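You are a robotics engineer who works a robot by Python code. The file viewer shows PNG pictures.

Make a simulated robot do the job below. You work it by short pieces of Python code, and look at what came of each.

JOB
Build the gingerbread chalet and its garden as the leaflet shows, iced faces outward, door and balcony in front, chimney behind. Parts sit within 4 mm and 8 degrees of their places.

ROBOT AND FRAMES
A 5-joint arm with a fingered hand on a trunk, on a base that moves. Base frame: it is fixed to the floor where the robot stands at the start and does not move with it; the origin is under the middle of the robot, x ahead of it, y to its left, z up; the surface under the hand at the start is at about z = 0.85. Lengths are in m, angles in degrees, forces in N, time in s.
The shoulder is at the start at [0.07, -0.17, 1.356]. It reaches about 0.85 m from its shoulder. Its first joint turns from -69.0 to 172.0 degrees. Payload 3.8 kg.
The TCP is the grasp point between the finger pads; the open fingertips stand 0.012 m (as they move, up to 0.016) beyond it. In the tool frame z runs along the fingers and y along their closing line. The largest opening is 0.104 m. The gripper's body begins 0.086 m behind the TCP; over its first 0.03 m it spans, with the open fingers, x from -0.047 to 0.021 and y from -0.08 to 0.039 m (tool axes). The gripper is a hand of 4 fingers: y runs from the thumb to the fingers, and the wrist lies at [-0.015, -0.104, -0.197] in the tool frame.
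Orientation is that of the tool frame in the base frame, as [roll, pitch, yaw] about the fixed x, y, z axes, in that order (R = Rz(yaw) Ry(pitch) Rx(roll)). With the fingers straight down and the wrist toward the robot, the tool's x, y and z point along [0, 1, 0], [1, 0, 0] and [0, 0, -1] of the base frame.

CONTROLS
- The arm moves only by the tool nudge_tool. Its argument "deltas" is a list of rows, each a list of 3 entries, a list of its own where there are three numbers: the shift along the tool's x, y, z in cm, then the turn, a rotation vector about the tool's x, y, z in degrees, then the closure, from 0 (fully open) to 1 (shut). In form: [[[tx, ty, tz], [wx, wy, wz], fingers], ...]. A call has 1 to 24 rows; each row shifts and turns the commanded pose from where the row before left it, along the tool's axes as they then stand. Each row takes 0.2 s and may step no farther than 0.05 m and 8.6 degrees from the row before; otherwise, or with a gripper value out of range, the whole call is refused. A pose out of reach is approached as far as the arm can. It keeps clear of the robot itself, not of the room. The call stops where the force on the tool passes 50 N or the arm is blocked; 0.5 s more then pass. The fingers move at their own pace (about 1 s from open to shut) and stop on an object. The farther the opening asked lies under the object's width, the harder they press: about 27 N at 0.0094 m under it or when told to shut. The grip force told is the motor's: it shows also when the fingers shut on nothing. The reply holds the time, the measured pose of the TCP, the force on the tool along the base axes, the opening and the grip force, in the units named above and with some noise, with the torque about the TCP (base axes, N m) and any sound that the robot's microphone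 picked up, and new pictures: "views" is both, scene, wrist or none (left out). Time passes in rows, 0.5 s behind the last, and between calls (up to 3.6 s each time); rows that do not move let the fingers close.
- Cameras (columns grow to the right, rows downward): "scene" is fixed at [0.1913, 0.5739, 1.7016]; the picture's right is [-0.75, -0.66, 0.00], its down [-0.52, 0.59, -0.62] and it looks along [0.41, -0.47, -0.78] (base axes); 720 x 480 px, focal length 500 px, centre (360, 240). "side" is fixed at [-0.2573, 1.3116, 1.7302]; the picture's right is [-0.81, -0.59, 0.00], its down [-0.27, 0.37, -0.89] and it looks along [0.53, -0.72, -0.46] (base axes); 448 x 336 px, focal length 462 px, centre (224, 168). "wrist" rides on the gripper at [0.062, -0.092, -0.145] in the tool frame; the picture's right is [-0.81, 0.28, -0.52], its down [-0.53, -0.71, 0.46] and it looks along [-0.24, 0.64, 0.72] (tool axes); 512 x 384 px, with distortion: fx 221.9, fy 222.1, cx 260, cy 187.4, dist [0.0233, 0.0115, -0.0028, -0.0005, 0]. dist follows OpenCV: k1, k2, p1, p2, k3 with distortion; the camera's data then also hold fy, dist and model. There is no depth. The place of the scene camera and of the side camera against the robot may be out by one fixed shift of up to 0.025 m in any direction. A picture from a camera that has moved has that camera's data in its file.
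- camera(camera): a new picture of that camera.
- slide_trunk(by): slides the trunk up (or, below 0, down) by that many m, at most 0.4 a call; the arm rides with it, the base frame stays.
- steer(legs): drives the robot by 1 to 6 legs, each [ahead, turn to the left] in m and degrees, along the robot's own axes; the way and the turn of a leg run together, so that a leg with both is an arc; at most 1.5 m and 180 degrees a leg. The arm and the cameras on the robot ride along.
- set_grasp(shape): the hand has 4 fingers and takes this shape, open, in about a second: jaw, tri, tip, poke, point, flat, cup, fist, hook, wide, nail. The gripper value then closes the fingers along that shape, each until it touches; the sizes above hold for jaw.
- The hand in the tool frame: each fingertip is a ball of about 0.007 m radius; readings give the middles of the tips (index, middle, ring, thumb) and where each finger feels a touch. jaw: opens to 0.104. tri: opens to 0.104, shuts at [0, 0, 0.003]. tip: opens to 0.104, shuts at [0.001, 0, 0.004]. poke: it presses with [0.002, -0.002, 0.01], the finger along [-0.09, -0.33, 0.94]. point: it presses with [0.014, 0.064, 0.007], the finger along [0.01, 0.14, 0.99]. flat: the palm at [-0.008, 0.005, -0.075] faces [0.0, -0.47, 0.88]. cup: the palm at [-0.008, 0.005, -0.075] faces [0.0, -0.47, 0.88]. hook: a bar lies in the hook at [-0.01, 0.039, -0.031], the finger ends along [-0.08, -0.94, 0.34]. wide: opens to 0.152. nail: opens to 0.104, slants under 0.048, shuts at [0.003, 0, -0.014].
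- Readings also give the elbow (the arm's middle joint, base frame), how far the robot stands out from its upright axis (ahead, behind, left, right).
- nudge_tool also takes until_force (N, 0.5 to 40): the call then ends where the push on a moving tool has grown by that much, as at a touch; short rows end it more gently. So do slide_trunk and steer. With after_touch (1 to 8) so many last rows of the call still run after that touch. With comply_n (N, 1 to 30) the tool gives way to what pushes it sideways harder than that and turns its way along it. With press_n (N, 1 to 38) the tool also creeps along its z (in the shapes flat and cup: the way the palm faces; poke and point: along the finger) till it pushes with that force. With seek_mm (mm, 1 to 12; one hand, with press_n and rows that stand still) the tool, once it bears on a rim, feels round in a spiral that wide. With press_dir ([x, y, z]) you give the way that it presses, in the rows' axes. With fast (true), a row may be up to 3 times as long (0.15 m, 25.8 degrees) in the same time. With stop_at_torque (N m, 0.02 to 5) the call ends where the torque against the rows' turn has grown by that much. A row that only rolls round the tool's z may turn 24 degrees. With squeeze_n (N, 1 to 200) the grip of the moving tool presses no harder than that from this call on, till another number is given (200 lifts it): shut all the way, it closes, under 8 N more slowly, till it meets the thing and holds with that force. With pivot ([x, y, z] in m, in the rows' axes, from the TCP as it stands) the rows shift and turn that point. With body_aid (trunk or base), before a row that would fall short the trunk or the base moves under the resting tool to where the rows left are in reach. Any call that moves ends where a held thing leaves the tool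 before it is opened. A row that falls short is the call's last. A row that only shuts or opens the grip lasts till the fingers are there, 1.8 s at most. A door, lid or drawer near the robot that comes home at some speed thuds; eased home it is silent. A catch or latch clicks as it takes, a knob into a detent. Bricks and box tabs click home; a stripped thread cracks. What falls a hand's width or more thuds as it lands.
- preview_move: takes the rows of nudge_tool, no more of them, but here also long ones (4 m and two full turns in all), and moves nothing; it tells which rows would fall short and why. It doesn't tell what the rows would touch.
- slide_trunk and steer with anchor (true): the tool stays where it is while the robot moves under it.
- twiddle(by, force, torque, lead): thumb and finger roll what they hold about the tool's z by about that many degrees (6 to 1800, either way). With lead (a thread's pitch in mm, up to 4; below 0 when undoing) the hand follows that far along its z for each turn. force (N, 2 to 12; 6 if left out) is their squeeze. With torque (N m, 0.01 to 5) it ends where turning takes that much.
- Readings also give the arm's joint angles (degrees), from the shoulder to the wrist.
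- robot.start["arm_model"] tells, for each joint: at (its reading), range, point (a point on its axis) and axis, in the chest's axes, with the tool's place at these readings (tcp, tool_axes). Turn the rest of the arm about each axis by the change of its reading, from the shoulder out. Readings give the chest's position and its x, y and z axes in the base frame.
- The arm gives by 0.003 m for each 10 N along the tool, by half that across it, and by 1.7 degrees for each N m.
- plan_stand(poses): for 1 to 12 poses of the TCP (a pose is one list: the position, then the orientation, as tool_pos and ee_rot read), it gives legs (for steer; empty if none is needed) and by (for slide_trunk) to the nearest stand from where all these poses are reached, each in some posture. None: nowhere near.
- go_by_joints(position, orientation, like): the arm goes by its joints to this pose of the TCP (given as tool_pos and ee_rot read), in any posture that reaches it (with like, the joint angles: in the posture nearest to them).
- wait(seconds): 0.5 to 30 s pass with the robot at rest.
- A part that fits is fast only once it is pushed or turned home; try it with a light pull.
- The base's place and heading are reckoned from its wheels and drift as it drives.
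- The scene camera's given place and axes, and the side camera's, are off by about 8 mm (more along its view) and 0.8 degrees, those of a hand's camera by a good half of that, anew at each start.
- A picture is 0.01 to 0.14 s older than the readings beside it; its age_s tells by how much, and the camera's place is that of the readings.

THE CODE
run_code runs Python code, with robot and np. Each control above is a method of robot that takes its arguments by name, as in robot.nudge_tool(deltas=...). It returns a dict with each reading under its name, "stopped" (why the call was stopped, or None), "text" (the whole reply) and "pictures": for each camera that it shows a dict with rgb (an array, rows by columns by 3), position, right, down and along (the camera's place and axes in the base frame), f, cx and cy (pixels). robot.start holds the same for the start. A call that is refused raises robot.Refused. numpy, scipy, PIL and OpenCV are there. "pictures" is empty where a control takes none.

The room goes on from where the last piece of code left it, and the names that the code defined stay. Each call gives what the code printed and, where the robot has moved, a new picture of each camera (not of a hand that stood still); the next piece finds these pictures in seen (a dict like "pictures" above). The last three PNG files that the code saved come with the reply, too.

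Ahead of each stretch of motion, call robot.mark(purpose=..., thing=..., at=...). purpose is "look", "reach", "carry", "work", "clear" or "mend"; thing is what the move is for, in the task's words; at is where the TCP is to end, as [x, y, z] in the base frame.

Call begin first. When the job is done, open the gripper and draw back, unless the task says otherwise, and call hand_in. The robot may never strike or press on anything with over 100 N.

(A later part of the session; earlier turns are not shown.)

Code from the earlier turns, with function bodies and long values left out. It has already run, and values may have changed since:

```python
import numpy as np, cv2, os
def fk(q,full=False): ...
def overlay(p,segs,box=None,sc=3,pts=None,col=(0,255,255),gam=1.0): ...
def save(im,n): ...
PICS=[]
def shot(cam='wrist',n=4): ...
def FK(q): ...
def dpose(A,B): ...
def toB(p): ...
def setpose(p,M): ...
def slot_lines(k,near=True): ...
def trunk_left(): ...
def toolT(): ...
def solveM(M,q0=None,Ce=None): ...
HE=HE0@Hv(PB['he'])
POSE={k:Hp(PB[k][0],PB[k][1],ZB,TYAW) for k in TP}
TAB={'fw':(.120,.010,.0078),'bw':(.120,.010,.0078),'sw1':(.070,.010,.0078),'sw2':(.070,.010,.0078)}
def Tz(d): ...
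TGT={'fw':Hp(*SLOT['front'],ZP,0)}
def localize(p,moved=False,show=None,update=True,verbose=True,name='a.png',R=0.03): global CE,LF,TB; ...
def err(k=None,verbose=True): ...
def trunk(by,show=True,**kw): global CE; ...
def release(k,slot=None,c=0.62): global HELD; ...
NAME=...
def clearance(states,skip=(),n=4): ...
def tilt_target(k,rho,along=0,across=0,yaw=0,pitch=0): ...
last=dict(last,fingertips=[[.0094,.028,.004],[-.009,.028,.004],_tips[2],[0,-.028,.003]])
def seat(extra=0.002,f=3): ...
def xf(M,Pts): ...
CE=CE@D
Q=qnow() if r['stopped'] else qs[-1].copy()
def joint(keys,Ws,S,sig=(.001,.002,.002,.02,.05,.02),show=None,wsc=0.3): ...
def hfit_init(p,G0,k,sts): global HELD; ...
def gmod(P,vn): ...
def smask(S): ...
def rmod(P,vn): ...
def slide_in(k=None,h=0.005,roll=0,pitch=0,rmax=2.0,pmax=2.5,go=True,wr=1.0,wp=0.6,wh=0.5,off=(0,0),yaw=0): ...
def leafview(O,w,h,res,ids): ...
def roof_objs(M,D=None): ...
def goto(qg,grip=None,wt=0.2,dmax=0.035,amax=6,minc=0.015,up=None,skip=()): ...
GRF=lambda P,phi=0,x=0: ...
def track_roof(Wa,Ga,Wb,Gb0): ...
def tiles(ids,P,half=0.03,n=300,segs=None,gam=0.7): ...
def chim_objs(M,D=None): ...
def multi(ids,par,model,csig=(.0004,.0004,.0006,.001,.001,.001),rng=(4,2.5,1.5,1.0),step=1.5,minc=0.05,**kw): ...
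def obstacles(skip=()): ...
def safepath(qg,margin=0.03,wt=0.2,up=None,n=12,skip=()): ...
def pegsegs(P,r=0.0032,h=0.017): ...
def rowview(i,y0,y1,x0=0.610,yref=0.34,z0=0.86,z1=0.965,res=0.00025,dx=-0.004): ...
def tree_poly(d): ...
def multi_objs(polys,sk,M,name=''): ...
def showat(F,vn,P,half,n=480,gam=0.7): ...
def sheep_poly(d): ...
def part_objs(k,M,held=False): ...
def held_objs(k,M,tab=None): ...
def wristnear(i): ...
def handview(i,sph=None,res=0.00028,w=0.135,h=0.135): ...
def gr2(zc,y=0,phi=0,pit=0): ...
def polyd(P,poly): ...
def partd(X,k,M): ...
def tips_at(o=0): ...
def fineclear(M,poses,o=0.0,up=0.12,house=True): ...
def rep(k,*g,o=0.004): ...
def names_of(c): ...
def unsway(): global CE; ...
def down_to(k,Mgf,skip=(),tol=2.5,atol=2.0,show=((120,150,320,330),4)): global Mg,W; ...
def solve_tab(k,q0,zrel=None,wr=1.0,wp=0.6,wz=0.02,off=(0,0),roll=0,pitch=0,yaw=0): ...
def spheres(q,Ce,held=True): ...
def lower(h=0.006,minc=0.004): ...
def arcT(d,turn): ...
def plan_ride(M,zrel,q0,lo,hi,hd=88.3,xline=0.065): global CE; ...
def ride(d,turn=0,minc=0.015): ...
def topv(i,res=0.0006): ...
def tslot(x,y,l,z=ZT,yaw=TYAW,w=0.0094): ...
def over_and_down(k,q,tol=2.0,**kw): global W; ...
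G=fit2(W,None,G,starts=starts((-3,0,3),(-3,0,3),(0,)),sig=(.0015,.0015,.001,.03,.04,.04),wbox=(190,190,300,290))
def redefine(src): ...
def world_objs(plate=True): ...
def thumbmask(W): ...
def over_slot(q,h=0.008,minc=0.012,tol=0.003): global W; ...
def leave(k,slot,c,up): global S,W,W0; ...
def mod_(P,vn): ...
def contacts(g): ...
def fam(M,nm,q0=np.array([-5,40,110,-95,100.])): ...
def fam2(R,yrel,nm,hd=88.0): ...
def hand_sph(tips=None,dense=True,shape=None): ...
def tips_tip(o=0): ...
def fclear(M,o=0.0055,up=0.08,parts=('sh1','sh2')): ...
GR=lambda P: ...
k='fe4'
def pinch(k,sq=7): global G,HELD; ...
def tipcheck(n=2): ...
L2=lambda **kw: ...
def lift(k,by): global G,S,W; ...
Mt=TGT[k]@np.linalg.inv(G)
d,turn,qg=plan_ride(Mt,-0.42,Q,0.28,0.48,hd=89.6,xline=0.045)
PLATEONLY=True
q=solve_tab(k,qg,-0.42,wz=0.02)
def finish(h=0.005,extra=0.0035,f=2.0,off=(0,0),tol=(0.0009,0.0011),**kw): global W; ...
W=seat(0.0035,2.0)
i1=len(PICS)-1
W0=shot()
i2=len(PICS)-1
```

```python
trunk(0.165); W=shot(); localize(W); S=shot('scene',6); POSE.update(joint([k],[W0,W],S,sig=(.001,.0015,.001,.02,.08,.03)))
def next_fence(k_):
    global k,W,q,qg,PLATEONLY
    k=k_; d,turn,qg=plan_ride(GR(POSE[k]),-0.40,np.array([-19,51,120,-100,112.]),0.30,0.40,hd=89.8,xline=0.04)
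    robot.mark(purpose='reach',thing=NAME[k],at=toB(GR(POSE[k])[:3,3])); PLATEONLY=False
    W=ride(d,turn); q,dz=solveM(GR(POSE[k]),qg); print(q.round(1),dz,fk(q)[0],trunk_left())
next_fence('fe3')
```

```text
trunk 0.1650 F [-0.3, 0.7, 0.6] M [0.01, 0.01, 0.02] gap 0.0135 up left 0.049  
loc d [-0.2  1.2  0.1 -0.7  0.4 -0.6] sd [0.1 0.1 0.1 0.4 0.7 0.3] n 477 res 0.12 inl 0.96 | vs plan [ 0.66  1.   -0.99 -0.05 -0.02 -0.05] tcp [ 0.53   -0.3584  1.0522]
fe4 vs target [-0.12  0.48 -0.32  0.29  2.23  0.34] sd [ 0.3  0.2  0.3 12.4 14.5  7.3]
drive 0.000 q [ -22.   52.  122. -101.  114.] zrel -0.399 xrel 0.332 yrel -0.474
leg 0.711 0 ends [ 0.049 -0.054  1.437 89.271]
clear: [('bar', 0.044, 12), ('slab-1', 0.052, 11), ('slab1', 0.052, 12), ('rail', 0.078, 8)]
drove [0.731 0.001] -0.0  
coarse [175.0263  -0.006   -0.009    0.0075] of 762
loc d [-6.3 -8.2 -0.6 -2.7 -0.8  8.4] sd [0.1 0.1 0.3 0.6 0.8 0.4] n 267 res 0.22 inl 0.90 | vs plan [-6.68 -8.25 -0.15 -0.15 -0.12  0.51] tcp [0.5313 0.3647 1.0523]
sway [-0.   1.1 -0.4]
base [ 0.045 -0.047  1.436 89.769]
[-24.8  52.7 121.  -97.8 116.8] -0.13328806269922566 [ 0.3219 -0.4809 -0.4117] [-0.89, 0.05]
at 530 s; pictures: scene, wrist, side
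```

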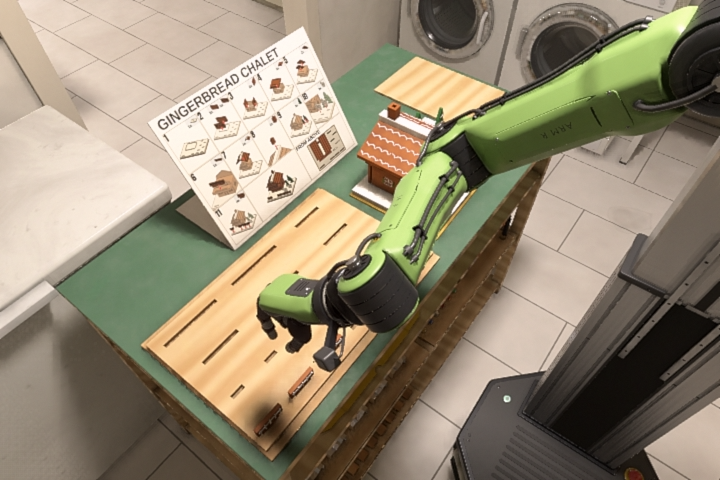

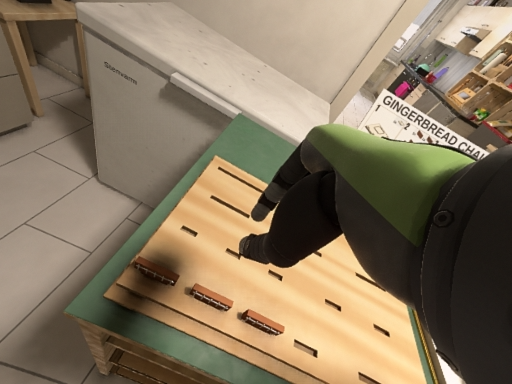

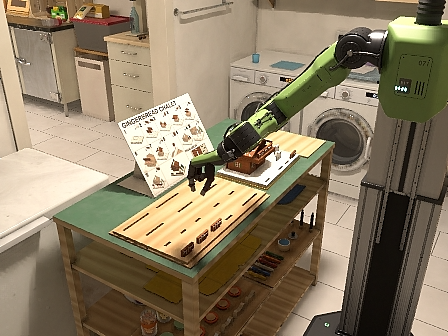

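```python
def get_fence():
    global Mt
    if over_and_down(k,q,grip=0.74):
        e=dpose(toolT(),GR(POSE[k]))
        if np.abs(e[:3]).max()<2.5 and pinch(k):
            t=xf(np.linalg.inv(G),np.array([last['touch'][i] for i in(0,3)])); print((t*1000).round(1))
            if t[:,2].max()<0.0202: lift(k,0.16); return True
get_fence()
```

```text
clear: [('fe3', 0.117, 5), ('fe2', 0.121, 4), ('table', 0.14, 5), ('fe1', 0.147, 2)]
arm 7 rows; joints-cmd [ 0.2 -0.1 -0.1 -0.  -0.5] F [0.3, 0.0, 0.1] gap 0.0213 
loc d [ 0.8 -1.6  0.  -2.9  0.3  1.4] sd [0.1 0.1 0.1 0.5 0.5 0.3] n 454 res 0.16 inl 0.92 | vs plan [-0.05 -0.24  0.01 -0.1   0.07  0.16] tcp [0.5271 0.2717 1.0242]
fe3 moved [ 0.2 -0.4 -0.1  0.1  0.2 -0.4] sd [0.3 0.2 0.7 2.9 3.  4.5] n 49 res 0.23
off [   0.27   -0.12 -133.41    0.1    -0.06   -0.18]
fe3 moved [ 0.2 -0.3 -0.1  0.1  0.2 -0.2] sd [0.3 0.2 0.7 2.9 3.  4.5] n 49 res 0.22
to grasp [   0.27   -0.12 -133.41    0.1    -0.05   -0.17]
clear: [('table', 0.007, 5), ('fe2', 0.047, 5), ('fe1', 0.123, 5), ('rail', 0.127, 5)]
trunk -0.1334 F [-0.1, -0.2, 0.3] M [0.0, 0.01, 0.01] gap 0.0213 up left 0.183  
loc d [-0.7  0.9 -0.8 -1.5  2.5 -2.1] sd [0.1 0.1 0.1 0.5 0.3 0.4] n 419 res 0.15 inl 0.92 | vs plan [-0.66  0.18  0.56  0.04  0.06 -0.04] tcp [0.5264 0.2719 0.8913]
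fe3 moved [ 0.1 -0.  -0.1 -0.   3.9 -0.6] sd [0.6 2.  0.6 2.9 9.  6.3] n 24 res 0.10
at grasp [ 0.87  0.05 -0.6   0.06  0.1  -0.16]
grip 1.0 gap 0.0054 Fg 6.8 F [0.0, -0.05, 0.28] M [0.0, 0.0, 0.0] touch [[0.0016, 0.0029, 0.0032], None, None, [0.0001, -0.0055, 0.0034]]  
[[0.0009, 0.0082, 0.0039], [-0.0088, -0.0025, -0.054], [-0.0246, -0.0066, -0.0631], [0.0, -0.0101, 0.0031]]
[[ 2.8  0.4 18.2]
 [-5.4 -1.1 16.2]]
trunk 0.1600 F [0.4, 0.2, -0.4] M [0.01, 0.02, 0.0] gap 0.0053 up left 0.023  
touch [[0.0013, 0.0026, 0.0032], None, None, [-0.0001, -0.0052, 0.0029]]
loc d [ 0.1 -0.7  0.3  0.2  0.7  0.9] sd [0.1 0.2 0.2 0.7 0.7 0.4] n 387 res 0.16 inl 0.94 | vs plan [ 0.73 -0.66 -1.12  0.11  0.07 -0.04] tcp [0.5271 0.2713 1.0502]
held d [ -0.5   0.8   0.3 -18.8 -36.5   4.8] sd [0.4 0.  0.5 3.  4.2 3.9] score [91. 43.]
tab bottom vs slot mm (across,along,up) [  0.67 567.54 148.53] rot deg [-1.   -1.78 -1.38]
part rot [-1.  -1.8 -1.4]
touch in part [[3.2, -0.4, 17.8], [-5.1, -1.8, 16.1]] tips [[8.5, -1.0, 17.7], [-9.7, -1.9, 15.7]]
touch in part [[2.9, -0.7, 17.7], [-4.9, -2.1, 16.6]] tips [[8.5, -1.0, 17.7], [-9.7, -1.9, 15.7]]
at 538 s; pictures: scene, wrist, side, c.png, b.png
```

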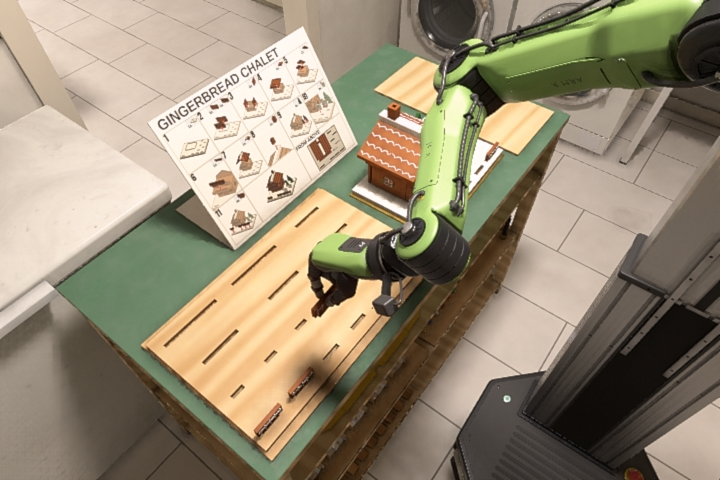

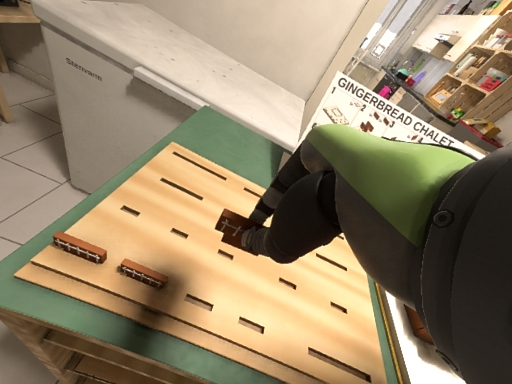

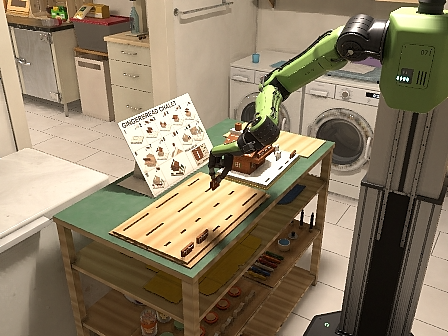

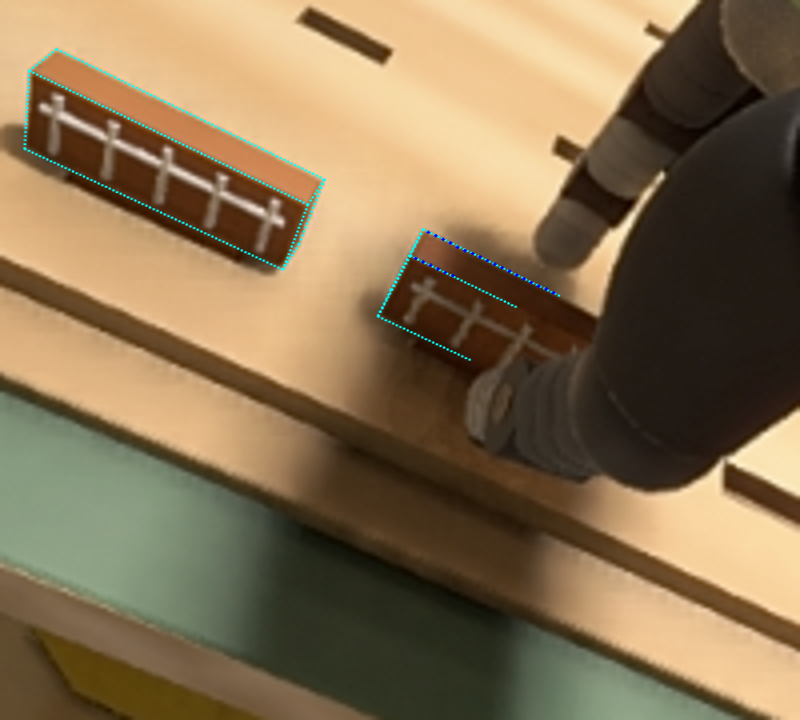

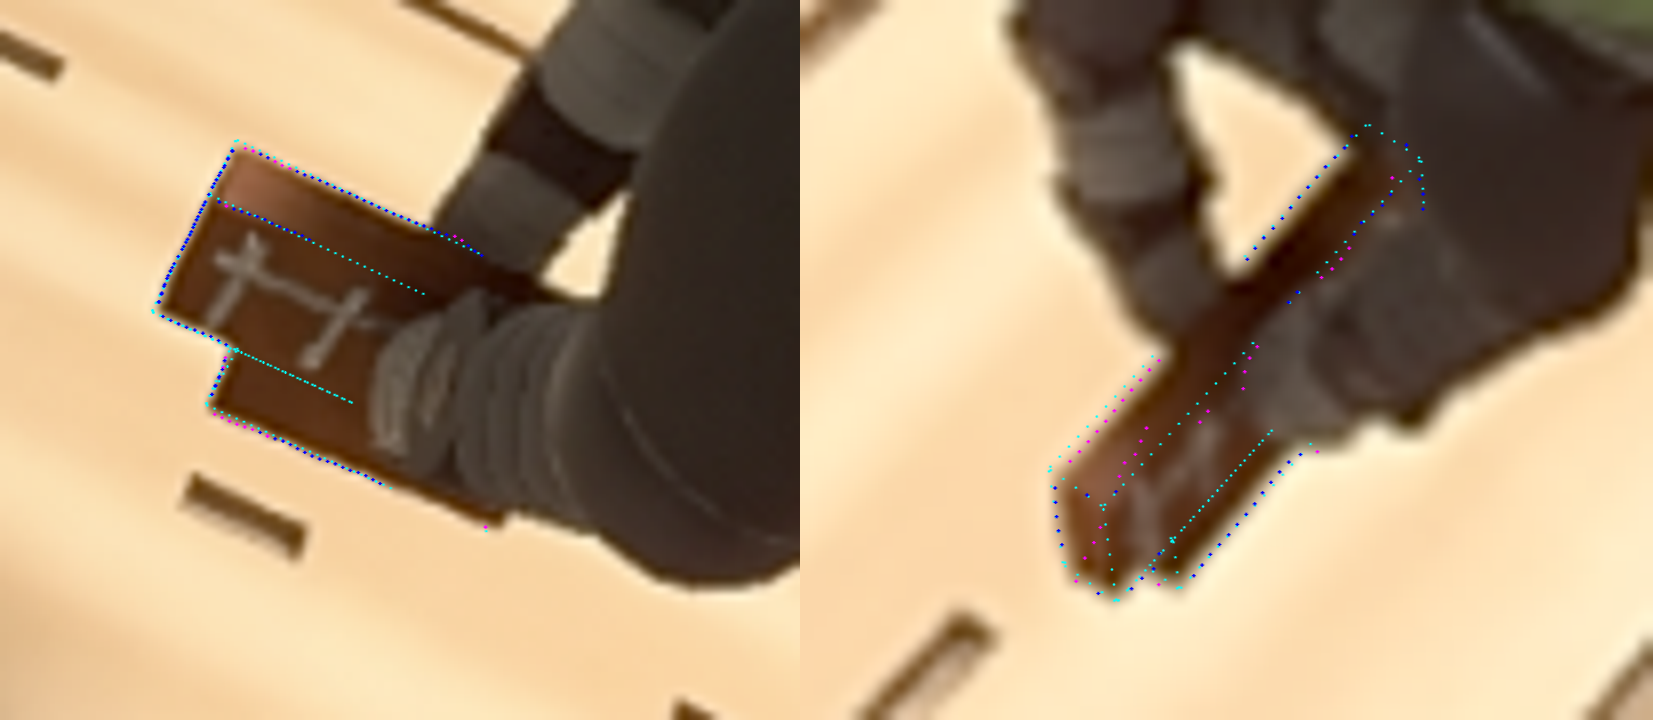

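```python
def to_slot(pitch=0,zr=-0.41):
    global W,PLATEONLY,q,qg,Mt
    Mt=tilt_target(k,0,pitch=pitch); d,turn,qg=plan_ride(Mt,zr,Q,0.31,0.46,hd=89.6,xline=0.045)
    W=ride(d,turn); PLATEONLY=True; L2(); tipcheck(1); unsway(); q=solve_tab(k,qg,zr,wz=0.02,pitch=pitch); print(clearance([(x,CE) for x in np.linspace(Q,q,8)]))
    M=CE@FK(q); tb=xf(np.linalg.inv(TGT[k])@M@G,np.array([0,0,-TAB[k][1]])); print('finger clearance at release',fclear(Tz(-tb[2]-0.012)@M,0.0075))
to_slot()
```

```text
drive 0.000 q [-16.  48. 115. -96. 108.] zrel -0.411 xrel 0.366 yrel -0.483
leg -0.612 0 ends [ 0.044 -0.661  1.463 89.787]
clear: [('bar', 0.056, 29), ('slab-1', 0.059, 30), ('slab1', 0.059, 30), ('rail', 0.065, 34)]
drove [-0.63  -0.002] 0.4  
coarse [652.2864   0.       0.0105   0.015 ] of 1293
loc d [ 0.3 10.8 -1.2  1.1  3.2  8. ] sd [0.1 0.1 0.1 0.3 0.4 0.3] n 1298 res 0.18 inl 0.86 | vs plan [ 0.86 11.9   0.69  0.26  0.09  0.43] tcp [ 0.5252 -0.343   1.0507]
sway [-0.1 -1.3  0.4]
base [ 0.05  -0.67   1.463 90.608]
loc d [-0.6  0.5 -0.7 -1.1  0.5  0.1] sd [0.1 0.1 0.1 0.4 0.7 0.3] n 517 res 0.13 inl 0.95 | vs plan [-0.61 -0.8   0.89 -0.05 -0.16  0.01] tcp [ 0.5246 -0.3425  1.0512]
held d [ 0.2 -0.5  0.2 34.1 17.2 31.7] sd [0.4 0.1 0.5 4.7 3.9 4.7] score [71. 25.]
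tab bottom vs slot mm (across,along,up) [ -2.21 -45.47 149.86] rot deg [ 1.08 -0.86  1.34]
touch in part [[3.2, -0.5, 17.7], [-5.0, -1.0, 15.9]] tips [[8.4, -0.9, 17.5], [-10.2, 0.4, 15.7]]
sway [-0.  -1.3  0.4]
tab [  0.   -0.  166.1] rot [0.01 0.21 0.  ] q [ -12.2   47.9  116.  -102.2  106.2] zrel -0.395
clear: [('rail', 0.088, 7), ('slab-1', 0.089, 7), ('deck', 0.098, 5), ('bar', 0.1, 7)]
0.08779450085771122
finger clearance at release ('sh2', np.float64(7.4))
at 541 s; pictures: scene, wrist, side, b.png
```

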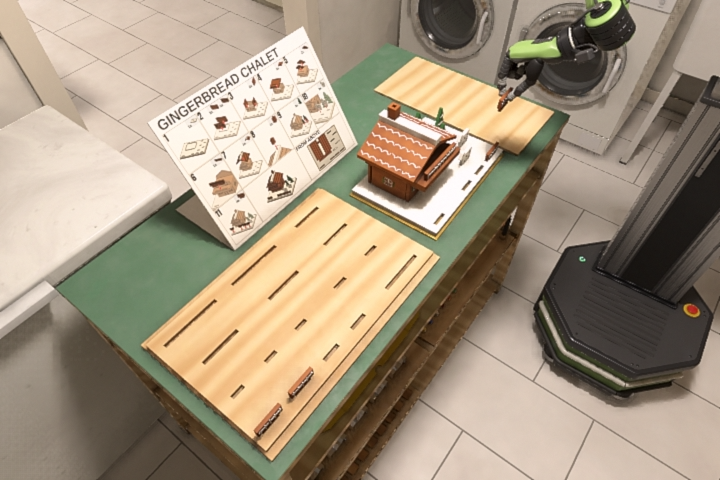

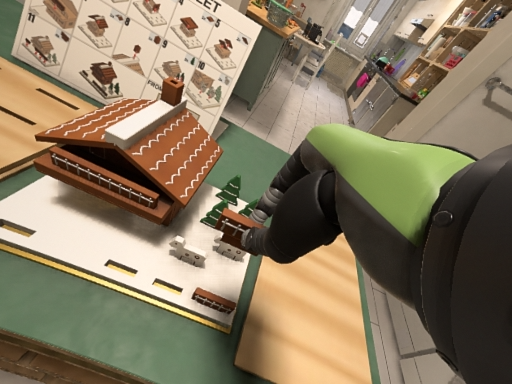

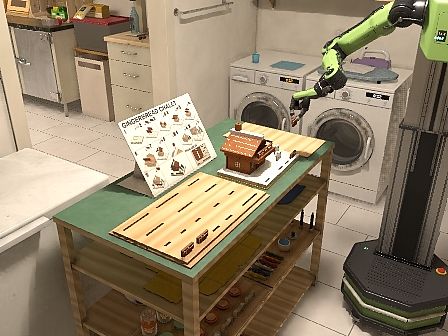

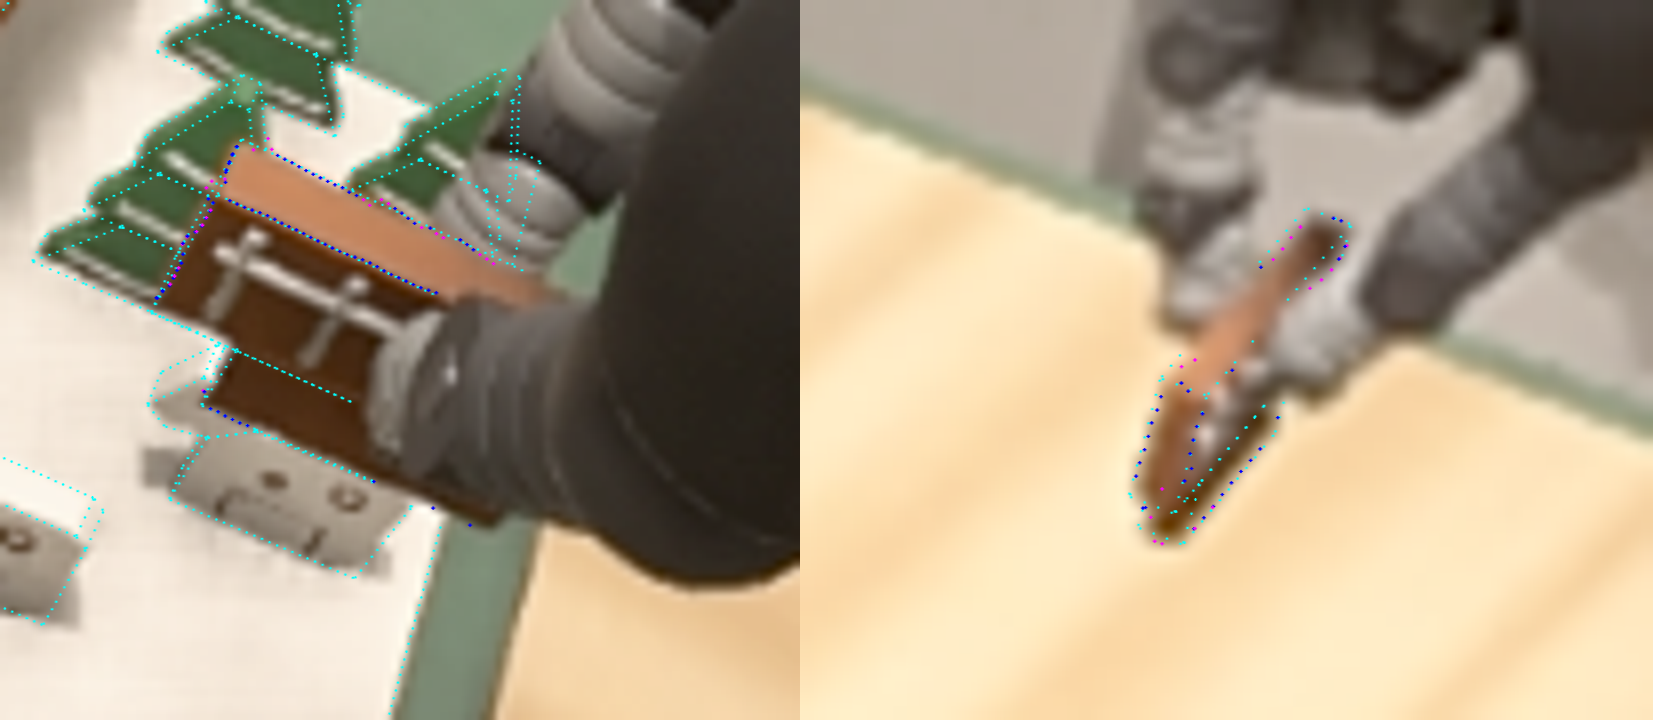

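```python
q=solve_tab(k,qg,-0.41,wz=0.02,off=(0.0008,0.0002)); over_slot(q,h=0.006); tipcheck(2)
```

```text
tab [  0.8   0.2 165.4] rot [0.01 0.2  0.  ] q [ -12.2   47.9  115.8 -102.   106.2] zrel -0.396
clear: [('rail', 0.087, 6), ('slab-1', 0.088, 6), ('deck', 0.097, 4), ('bar', 0.099, 6)]
arm 6 rows; joints-cmd [ 0.2 -0.1  0.  -0.1 -0.2] F [0.1, 0.1, 0.0] gap 0.0054 
loc d [-1.   0.4  0.  -0.4  1.6  0.3] sd [0.1 0.1 0.1 0.4 0.7 0.3] n 561 res 0.12 inl 0.96 | vs plan [-0.8   0.63  0.07 -0.03  0.11  0.06] tcp [ 0.5274 -0.2956  1.0669]
tab bottom vs slot mm (across,along,up) [ -0.07   0.81 165.47] rot deg [-0.03  0.31  0.06]
clear: [('table', 0.006, 24), ('fe4', 0.007, 24), ('sh2', 0.017, 24), ('deck', 0.034, 24)]
trunk -0.1595 F [1.2, 0.4, 0.0] M [0.0, 0.0, -0.03] gap 0.0054 up left 0.183  
loc d [ 0.3 -0.3  0.2 -1.3  0.7  0. ] sd [0.  0.1 0.1 0.4 0.5 0.3] n 513 res 0.17 inl 0.95 | vs plan [-0.92  0.45  1.41  0.02 -0.05  0.05] tcp [ 0.5265 -0.2951  0.9088]
held d [ -0.3   0.6   0.1 -19.7 -19.8 -38.3] sd [0.4 0.1 0.5 3.4 4.5 4.8] score [81. 23.]
tab bottom vs slot mm (across,along,up) [-0.6   1.21  7.45] rot deg [-1.14 -0.87 -2.08]
touch in part [[3.7, -1.1, 17.0], [-5.2, -2.4, 16.1]] tips [[8.6, -1.1, 17.3], [-10.0, -0.5, 15.8]]
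touch in part [[3.3, -0.7, 18.2], [-5.0, -2.4, 16.2]] tips [[8.6, -1.1, 17.3], [-10.0, -0.5, 15.8]]
at 545 s; pictures: scene, wrist, side, b.png
```

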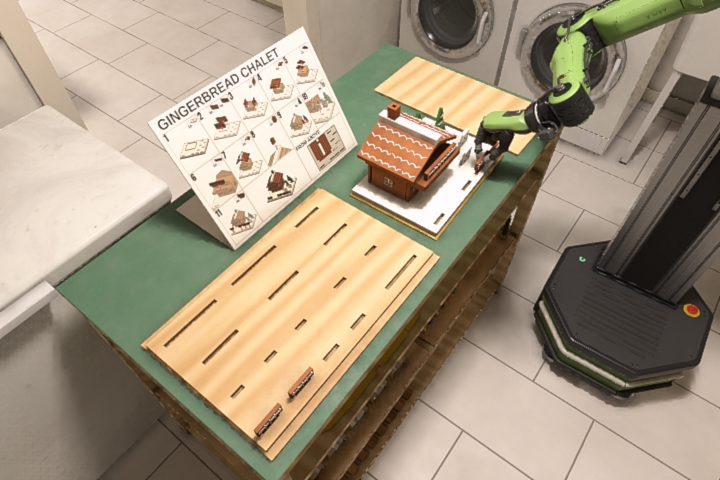

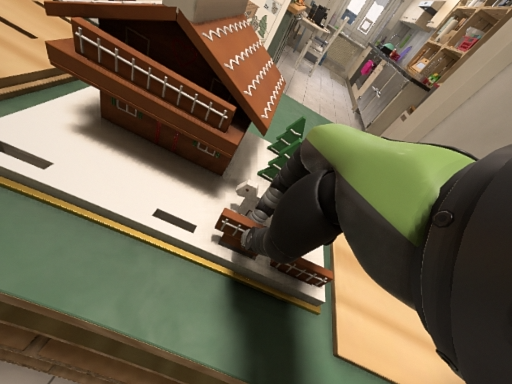

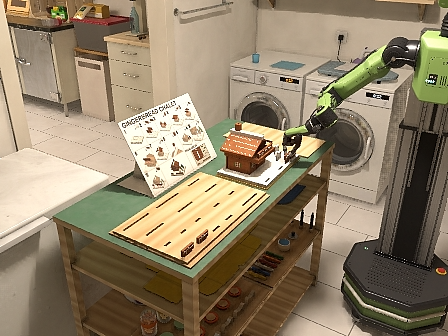

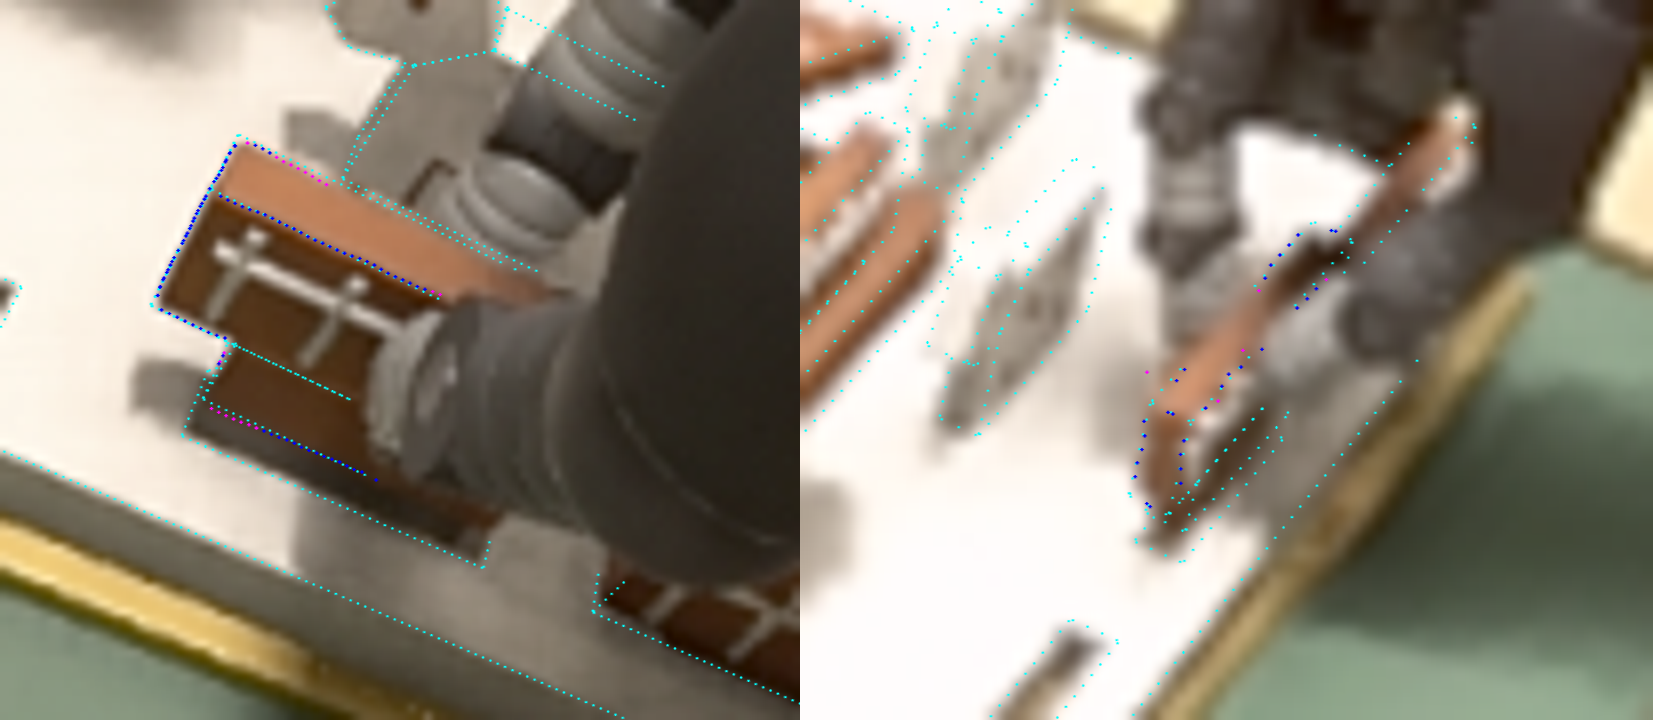

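```python
finish(h=0.0045,off=(0.0002,0.0001),roll=-0.6,pitch=-0.5,yaw=-0.6)
```

```text
slide_in -> [0.2 0.1 4.4] [-0.61 -1.14 -0.6 ] [ -13.6   48.7  116.3 -100.1  106.8]
arm 3 rows; joints-cmd [ 0.2 -0.2 -0.3 -0.2 -0.3] F [0.6, -0.2, 0.3] gap 0.0054 
loc d [ 0.2  0.2  0.6 -0.9  2.1 -0.6] sd [0.  0.1 0.1 0.4 0.6 0.3] n 524 res 0.18 inl 0.94 | vs plan [ 1.47 -0.29 -0.91 -0.27  0.01 -0.27] tcp [ 0.5286 -0.2968  0.9048]
held d [-0.  -0.   0.   0.4 -5.9  2.3] sd [0.3 0.1 0.4 3.5 4.1 4.8] score [81. 27.]
tab bottom vs slot mm (across,along,up) [ 1.84 -0.33  3.52] rot deg [-0.86 -1.46 -0.74]
at 546 s; pictures: scene, wrist, side, b.png
```

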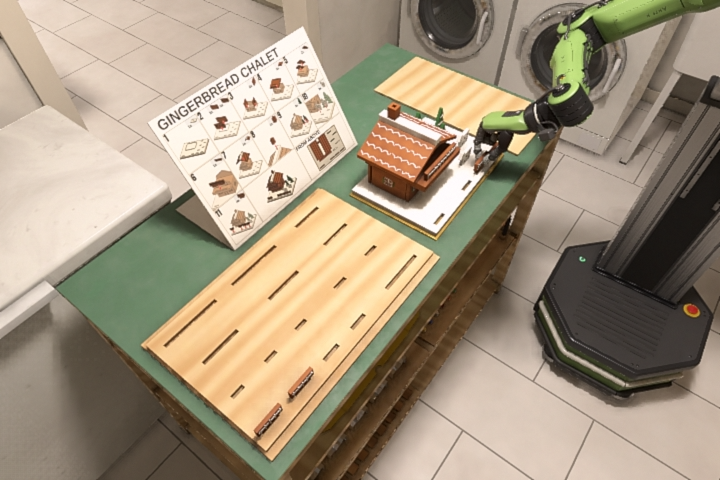

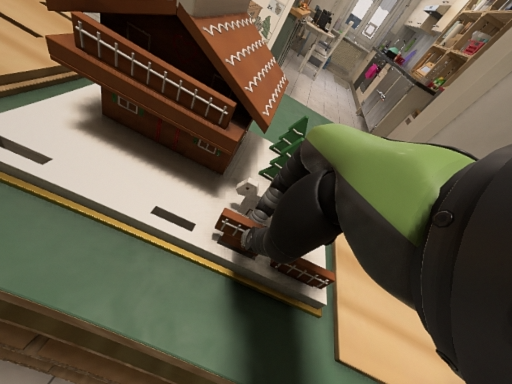

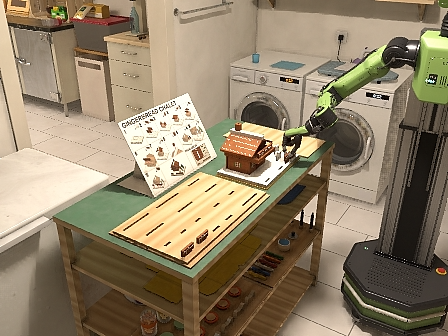

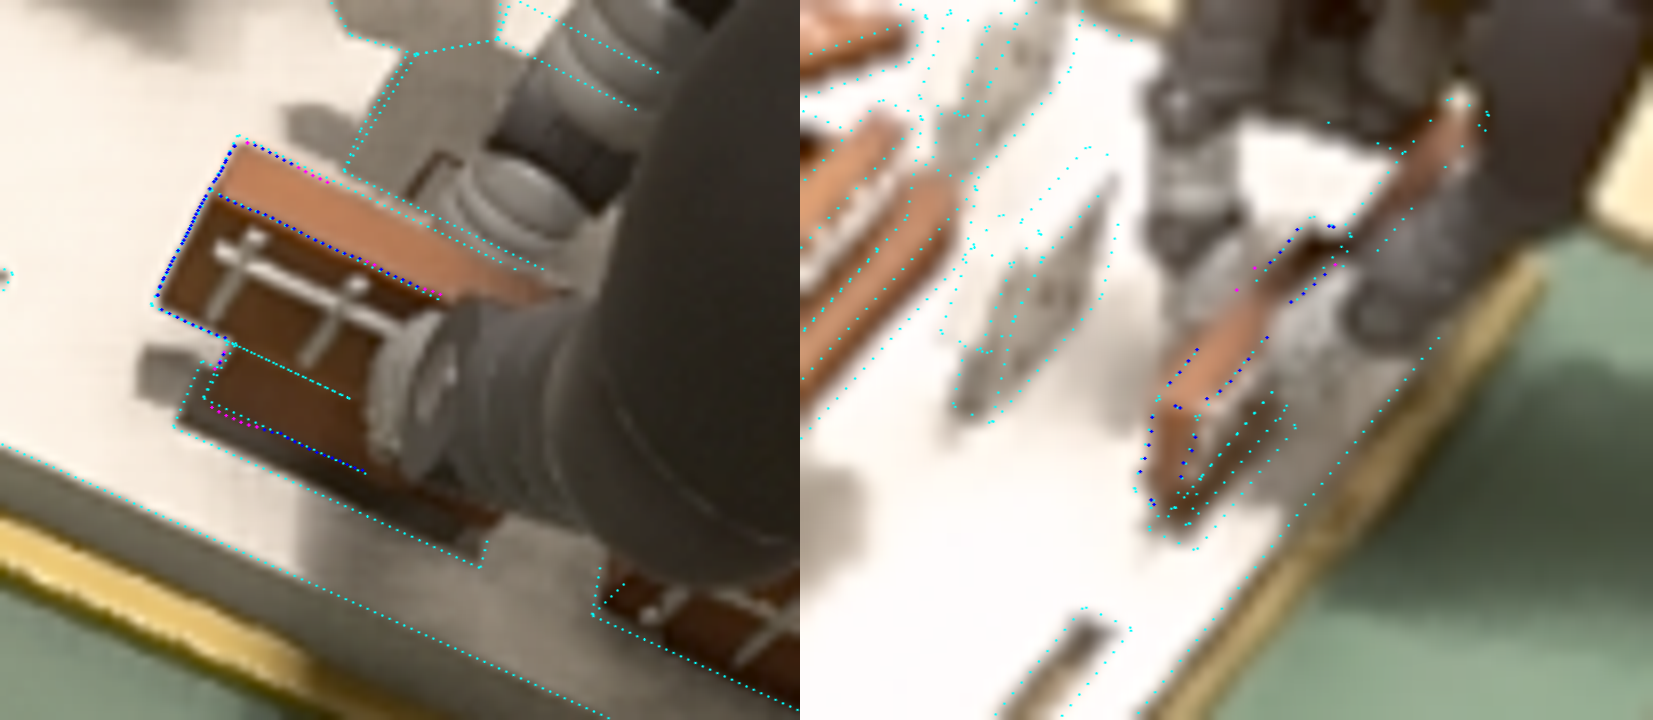

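```python
W=seat(0.0035,2.0); save(overlay(setpose(W,W['MT']@HE),slot_lines('f3'),(195,190,295,280),8,gam=0.7),'a.png')
```

```text
trunk -0.0189 F [-0.6, 0.1, 0.8] M [0.06, 0.02, -0.02] gap 0.0057 up left 0.199 STOP after -0.0154: the force on the tool changed by as much as was asked; the c 
loc d [-0.4  0.3 -0.2 -2.2  1.2 -0.7] sd [0.  0.1 0.1 0.4 0.5 0.4] n 490 res 0.18 inl 0.87 | vs plan [-0.2   0.14 -1.03 -0.06 -0.09 -0.02] tcp [ 0.5284 -0.2967  0.8884]
tab bottom vs slot mm (across,along,up) [  1.69  -0.22 -12.91] rot deg [-0.92 -1.55 -0.75]
at 548 s; pictures: scene, wrist, side, a.png
```

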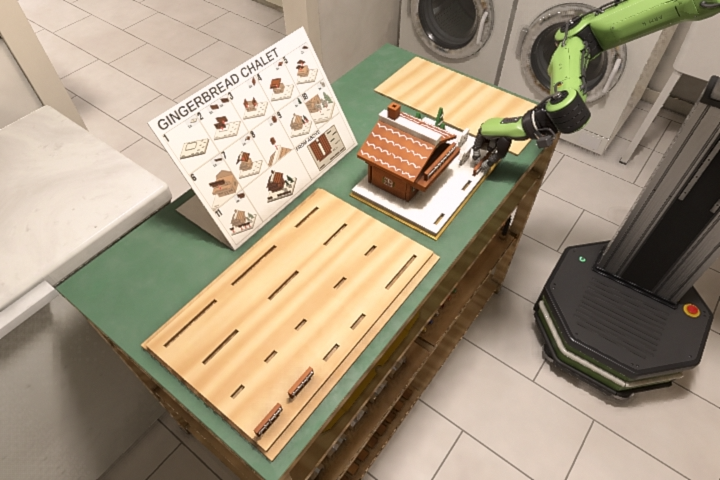

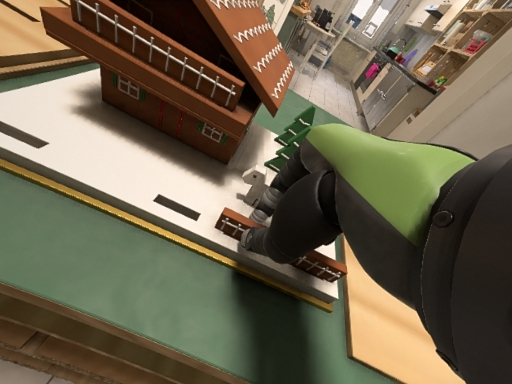

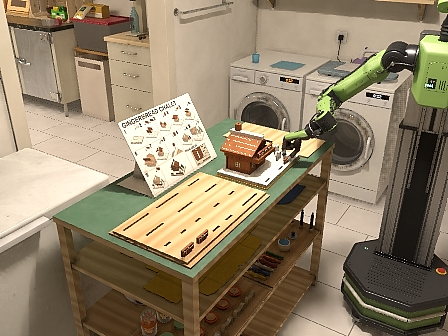

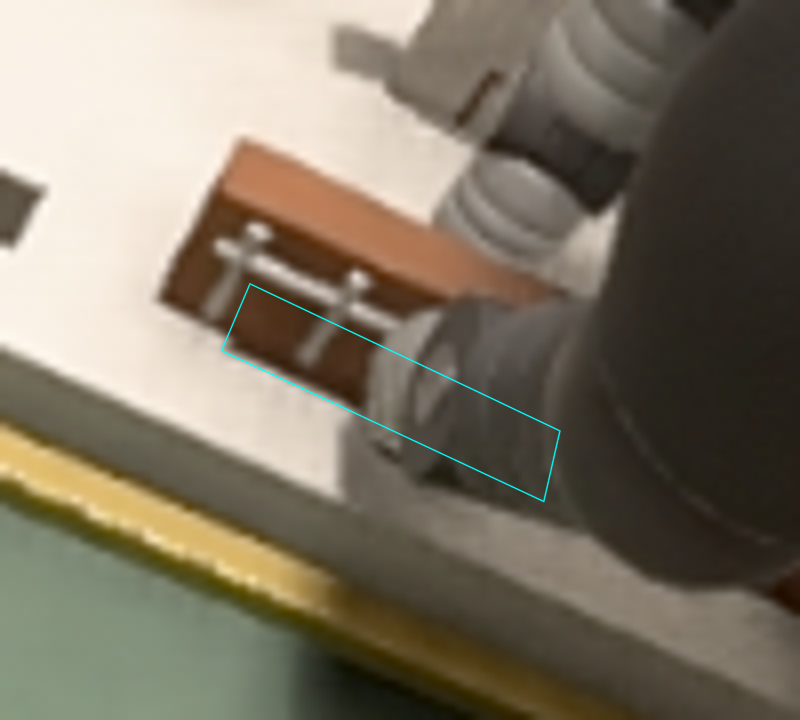

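```python
def leave2(slot,c=0.84,up=0.163):
    global W,S,W0
    release(k,slot,c); W0=shot(); localize(W0); assert clearance([(Q,Tz(s_)@CE) for s_ in np.linspace(0.002,up,40)],(k,))>0.0015
    trunk(up); W=shot(); localize(W); S=shot('scene',6); POSE.update(joint([k],[W0,W],S,sig=(.001,.0015,.001,.02,.08,.03)))
leave2('f3'); next_fence('fe2')
```

```text
grip 0.84 gap 0.0171 Fg 0.0 F [-0.22, 0.36, 0.39] M [-0.03, -0.02, -0.01] touch None  
loc d [ 0.1 -0.1 -0.3 -2.7  1.4 -0.3] sd [0.  0.1 0.1 0.4 0.6 0.4] n 456 res 0.16 inl 0.86 | vs plan [ 0.35 -0.13 -0.48 -0.04  0.01 -0.02] tcp [ 0.5288 -0.2968  0.8879]
clear: [('sh2', 0.005, 0), ('table', 0.008, 0), ('fe4', 0.026, 0), ('slab-1', 0.031, 6)]
trunk 0.1630 F [-0.3, 0.5, -0.3] M [0.01, 0.0, -0.01] gap 0.0174 up left 0.036  
loc d [ 0.3  0.1 -0.6  0.5  2.1  1.5] sd [0.1 0.1 0.1 0.4 0.7 0.3] n 519 res 0.10 inl 0.97 | vs plan [ 0.14 -0.17  0.19  0.16  0.11  0.1 ] tcp [ 0.5289 -0.297   1.0511]
fe3 vs target [ 0.13 -0.18 -0.52  0.43  1.87  0.34] sd [ 0.3  0.2  0.3 10.1 13.4  6.2]
drive 0.000 q [-15.  50. 116. -99. 109.] zrel -0.399 xrel 0.360 yrel -0.494
leg 0.653 0 ends [ 0.041 -0.016  1.452 90.61 ]
clear: [('bar', 0.049, 7), ('slab-1', 0.056, 7), ('slab1', 0.056, 7), ('rail', 0.079, 4)]
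drove [ 0.662 -0.003] -0.8  
coarse [171.8683  -0.0045  -0.003    0.0075] of 781
loc d [-4.8 -2.8 -0.3 -1.4  0.3  9. ] sd [0.1 0.2 0.3 0.6 0.8 0.4] n 247 res 0.16 inl 0.98 | vs plan [-6.12 -2.67 -0.54 -0.06 -0.08  0.46] tcp [0.524  0.356  1.0515]
sway [-0.1 -1.2  0.5]
base [ 0.041 -0.011  1.45  90.348]
[-15.6  50.1 116.5 -99.5 109.4] -0.16027612891238618 [ 0.3588 -0.4909 -0.3982] [-0.904, 0.036]
at 555 s; pictures: scene, wrist, side
```

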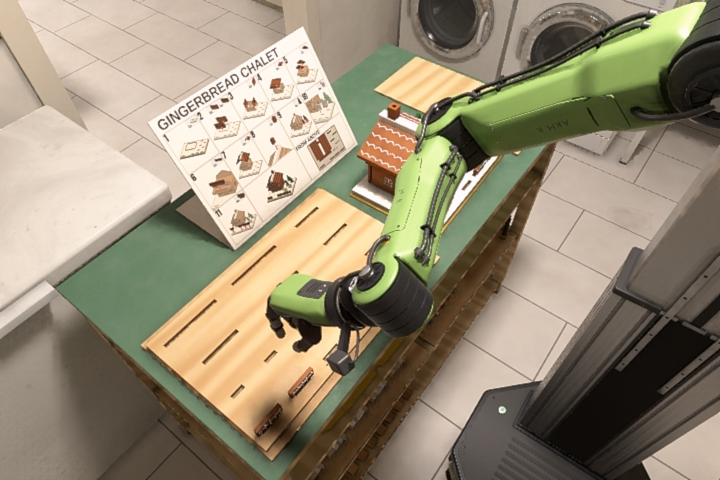

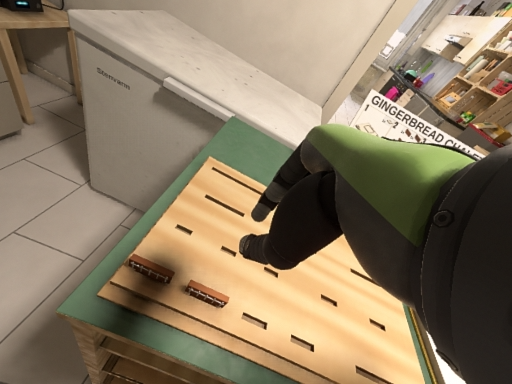

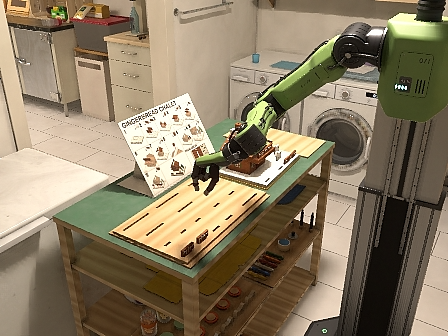

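```python
get_fence()
```

```text
clear: [('fe2', 0.146, 3), ('fe1', 0.153, 0), ('table', 0.169, 3), ('bar', 0.262, 3)]
arm 3 rows; joints-cmd [ 0.   0.   0.1 -0.1 -0.1] F [-0.5, 0.1, -0.2] gap 0.0276 
loc d [-0.2  0.2 -0.2 -2.   1.2  0.9] sd [0.1 0.2 0.2 0.6 0.8 0.4] n 249 res 0.18 inl 0.96 | vs plan [-0.72 -0.1   0.59 -0.06  0.08  0.19] tcp [0.5289 0.3497 1.0517]
fe2 moved [ 0.1 -0.2 -0.1  0.   0.4 -2.2] sd [0.3 0.2 0.7 3.  3.  4.5] n 47 res 0.19
off [   0.84   -0.06 -161.      0.06   -0.06   -0.32]
fe2 moved [ 0.1 -0.2 -0.1  0.   0.4 -2.1] sd [0.3 0.2 0.7 3.  3.  4.5] n 47 res 0.18
to grasp [   0.85   -0.08 -161.      0.06   -0.06   -0.32]
clear: [('table', 0.007, 5), ('fe1', 0.046, 5), ('slab1', 0.146, 5), ('deck', 0.154, 5)]
trunk -0.1610 F [0.2, 0.7, 0.2] M [-0.02, 0.04, -0.02] gap 0.0276 up left 0.197  
loc d [ 0.8  0.2 -0.5  0.6  2.2 -3.1] sd [0.4 0.3 0.4 1.4 1.1 1.3] n 234 res 0.11 inl 0.99 | vs plan [ 0.31  0.02  0.21  0.11 -0.04 -0.14] tcp [0.5292 0.3497 0.891 ]
fe2 moved [ 0.1 -0.  -0.1 -0.1  2.2  0.3] sd [0.6 2.  0.7 2.9 9.4 6.7] n 22 res 0.21
at grasp [ 0.51  0.07 -0.16 -0.06  0.08 -0.04]
grip 1.0 gap 0.0043 Fg 6.8 F [0.21, -0.02, 0.15] M [-0.01, 0.0, -0.04] touch [[0.0016, 0.001, 0.0042], None, None, [-0.0004, -0.0074, 0.0033]]  
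[[0.0018, 0.0053, 0.0038], [-0.0079, -0.0028, -0.0523], [-0.0257, -0.008, -0.0587], [0.0008, -0.0121, 0.0032]]
[[ 1.5  0.5 16.4]
 [-6.9 -1.6 15.5]]
trunk 0.1600 F [0.9, 0.1, 0.5] M [0.01, 0.02, 0.01] gap 0.0024 up left 0.037  
touch [[0.0019, 0.0012, 0.0046], None, None, [0.001, -0.0064, 0.003]]
loc d [-0.4 -0.5 -0.4 -0.4  0.7  2.4] sd [0.1 0.3 0.3 0.8 0.8 0.5] n 186 res 0.13 inl 0.97 | vs plan [ 0.65 -0.73 -1.65 -0.14  0.    0.05] tcp [0.5299 0.349  1.0493]
held d [ -2.4   1.7   0.1 -17.5 -74.   16.7] sd [0.5 0.  0.6 2.7 4.  3.8] score [89. 34.]
tab bottom vs slot mm (across,along,up) [  2.41 584.13 147.95] rot deg [-1.2  -4.1  -0.49]
part rot [-1.2 -4.1 -0.5]
touch in part [[3.6, -1.2, 16.0], [-4.8, -3.1, 15.7]] tips [[7.8, -1.1, 16.9], [-9.5, -1.9, 15.5]]
touch in part [[3.9, -0.8, 15.7], [-3.9, -1.8, 16.3]] tips [[7.8, -0.8, 15.6], [-9.5, -1.9, 15.5]]
at 562 s; pictures: scene, wrist, side, c.png, b.png
```

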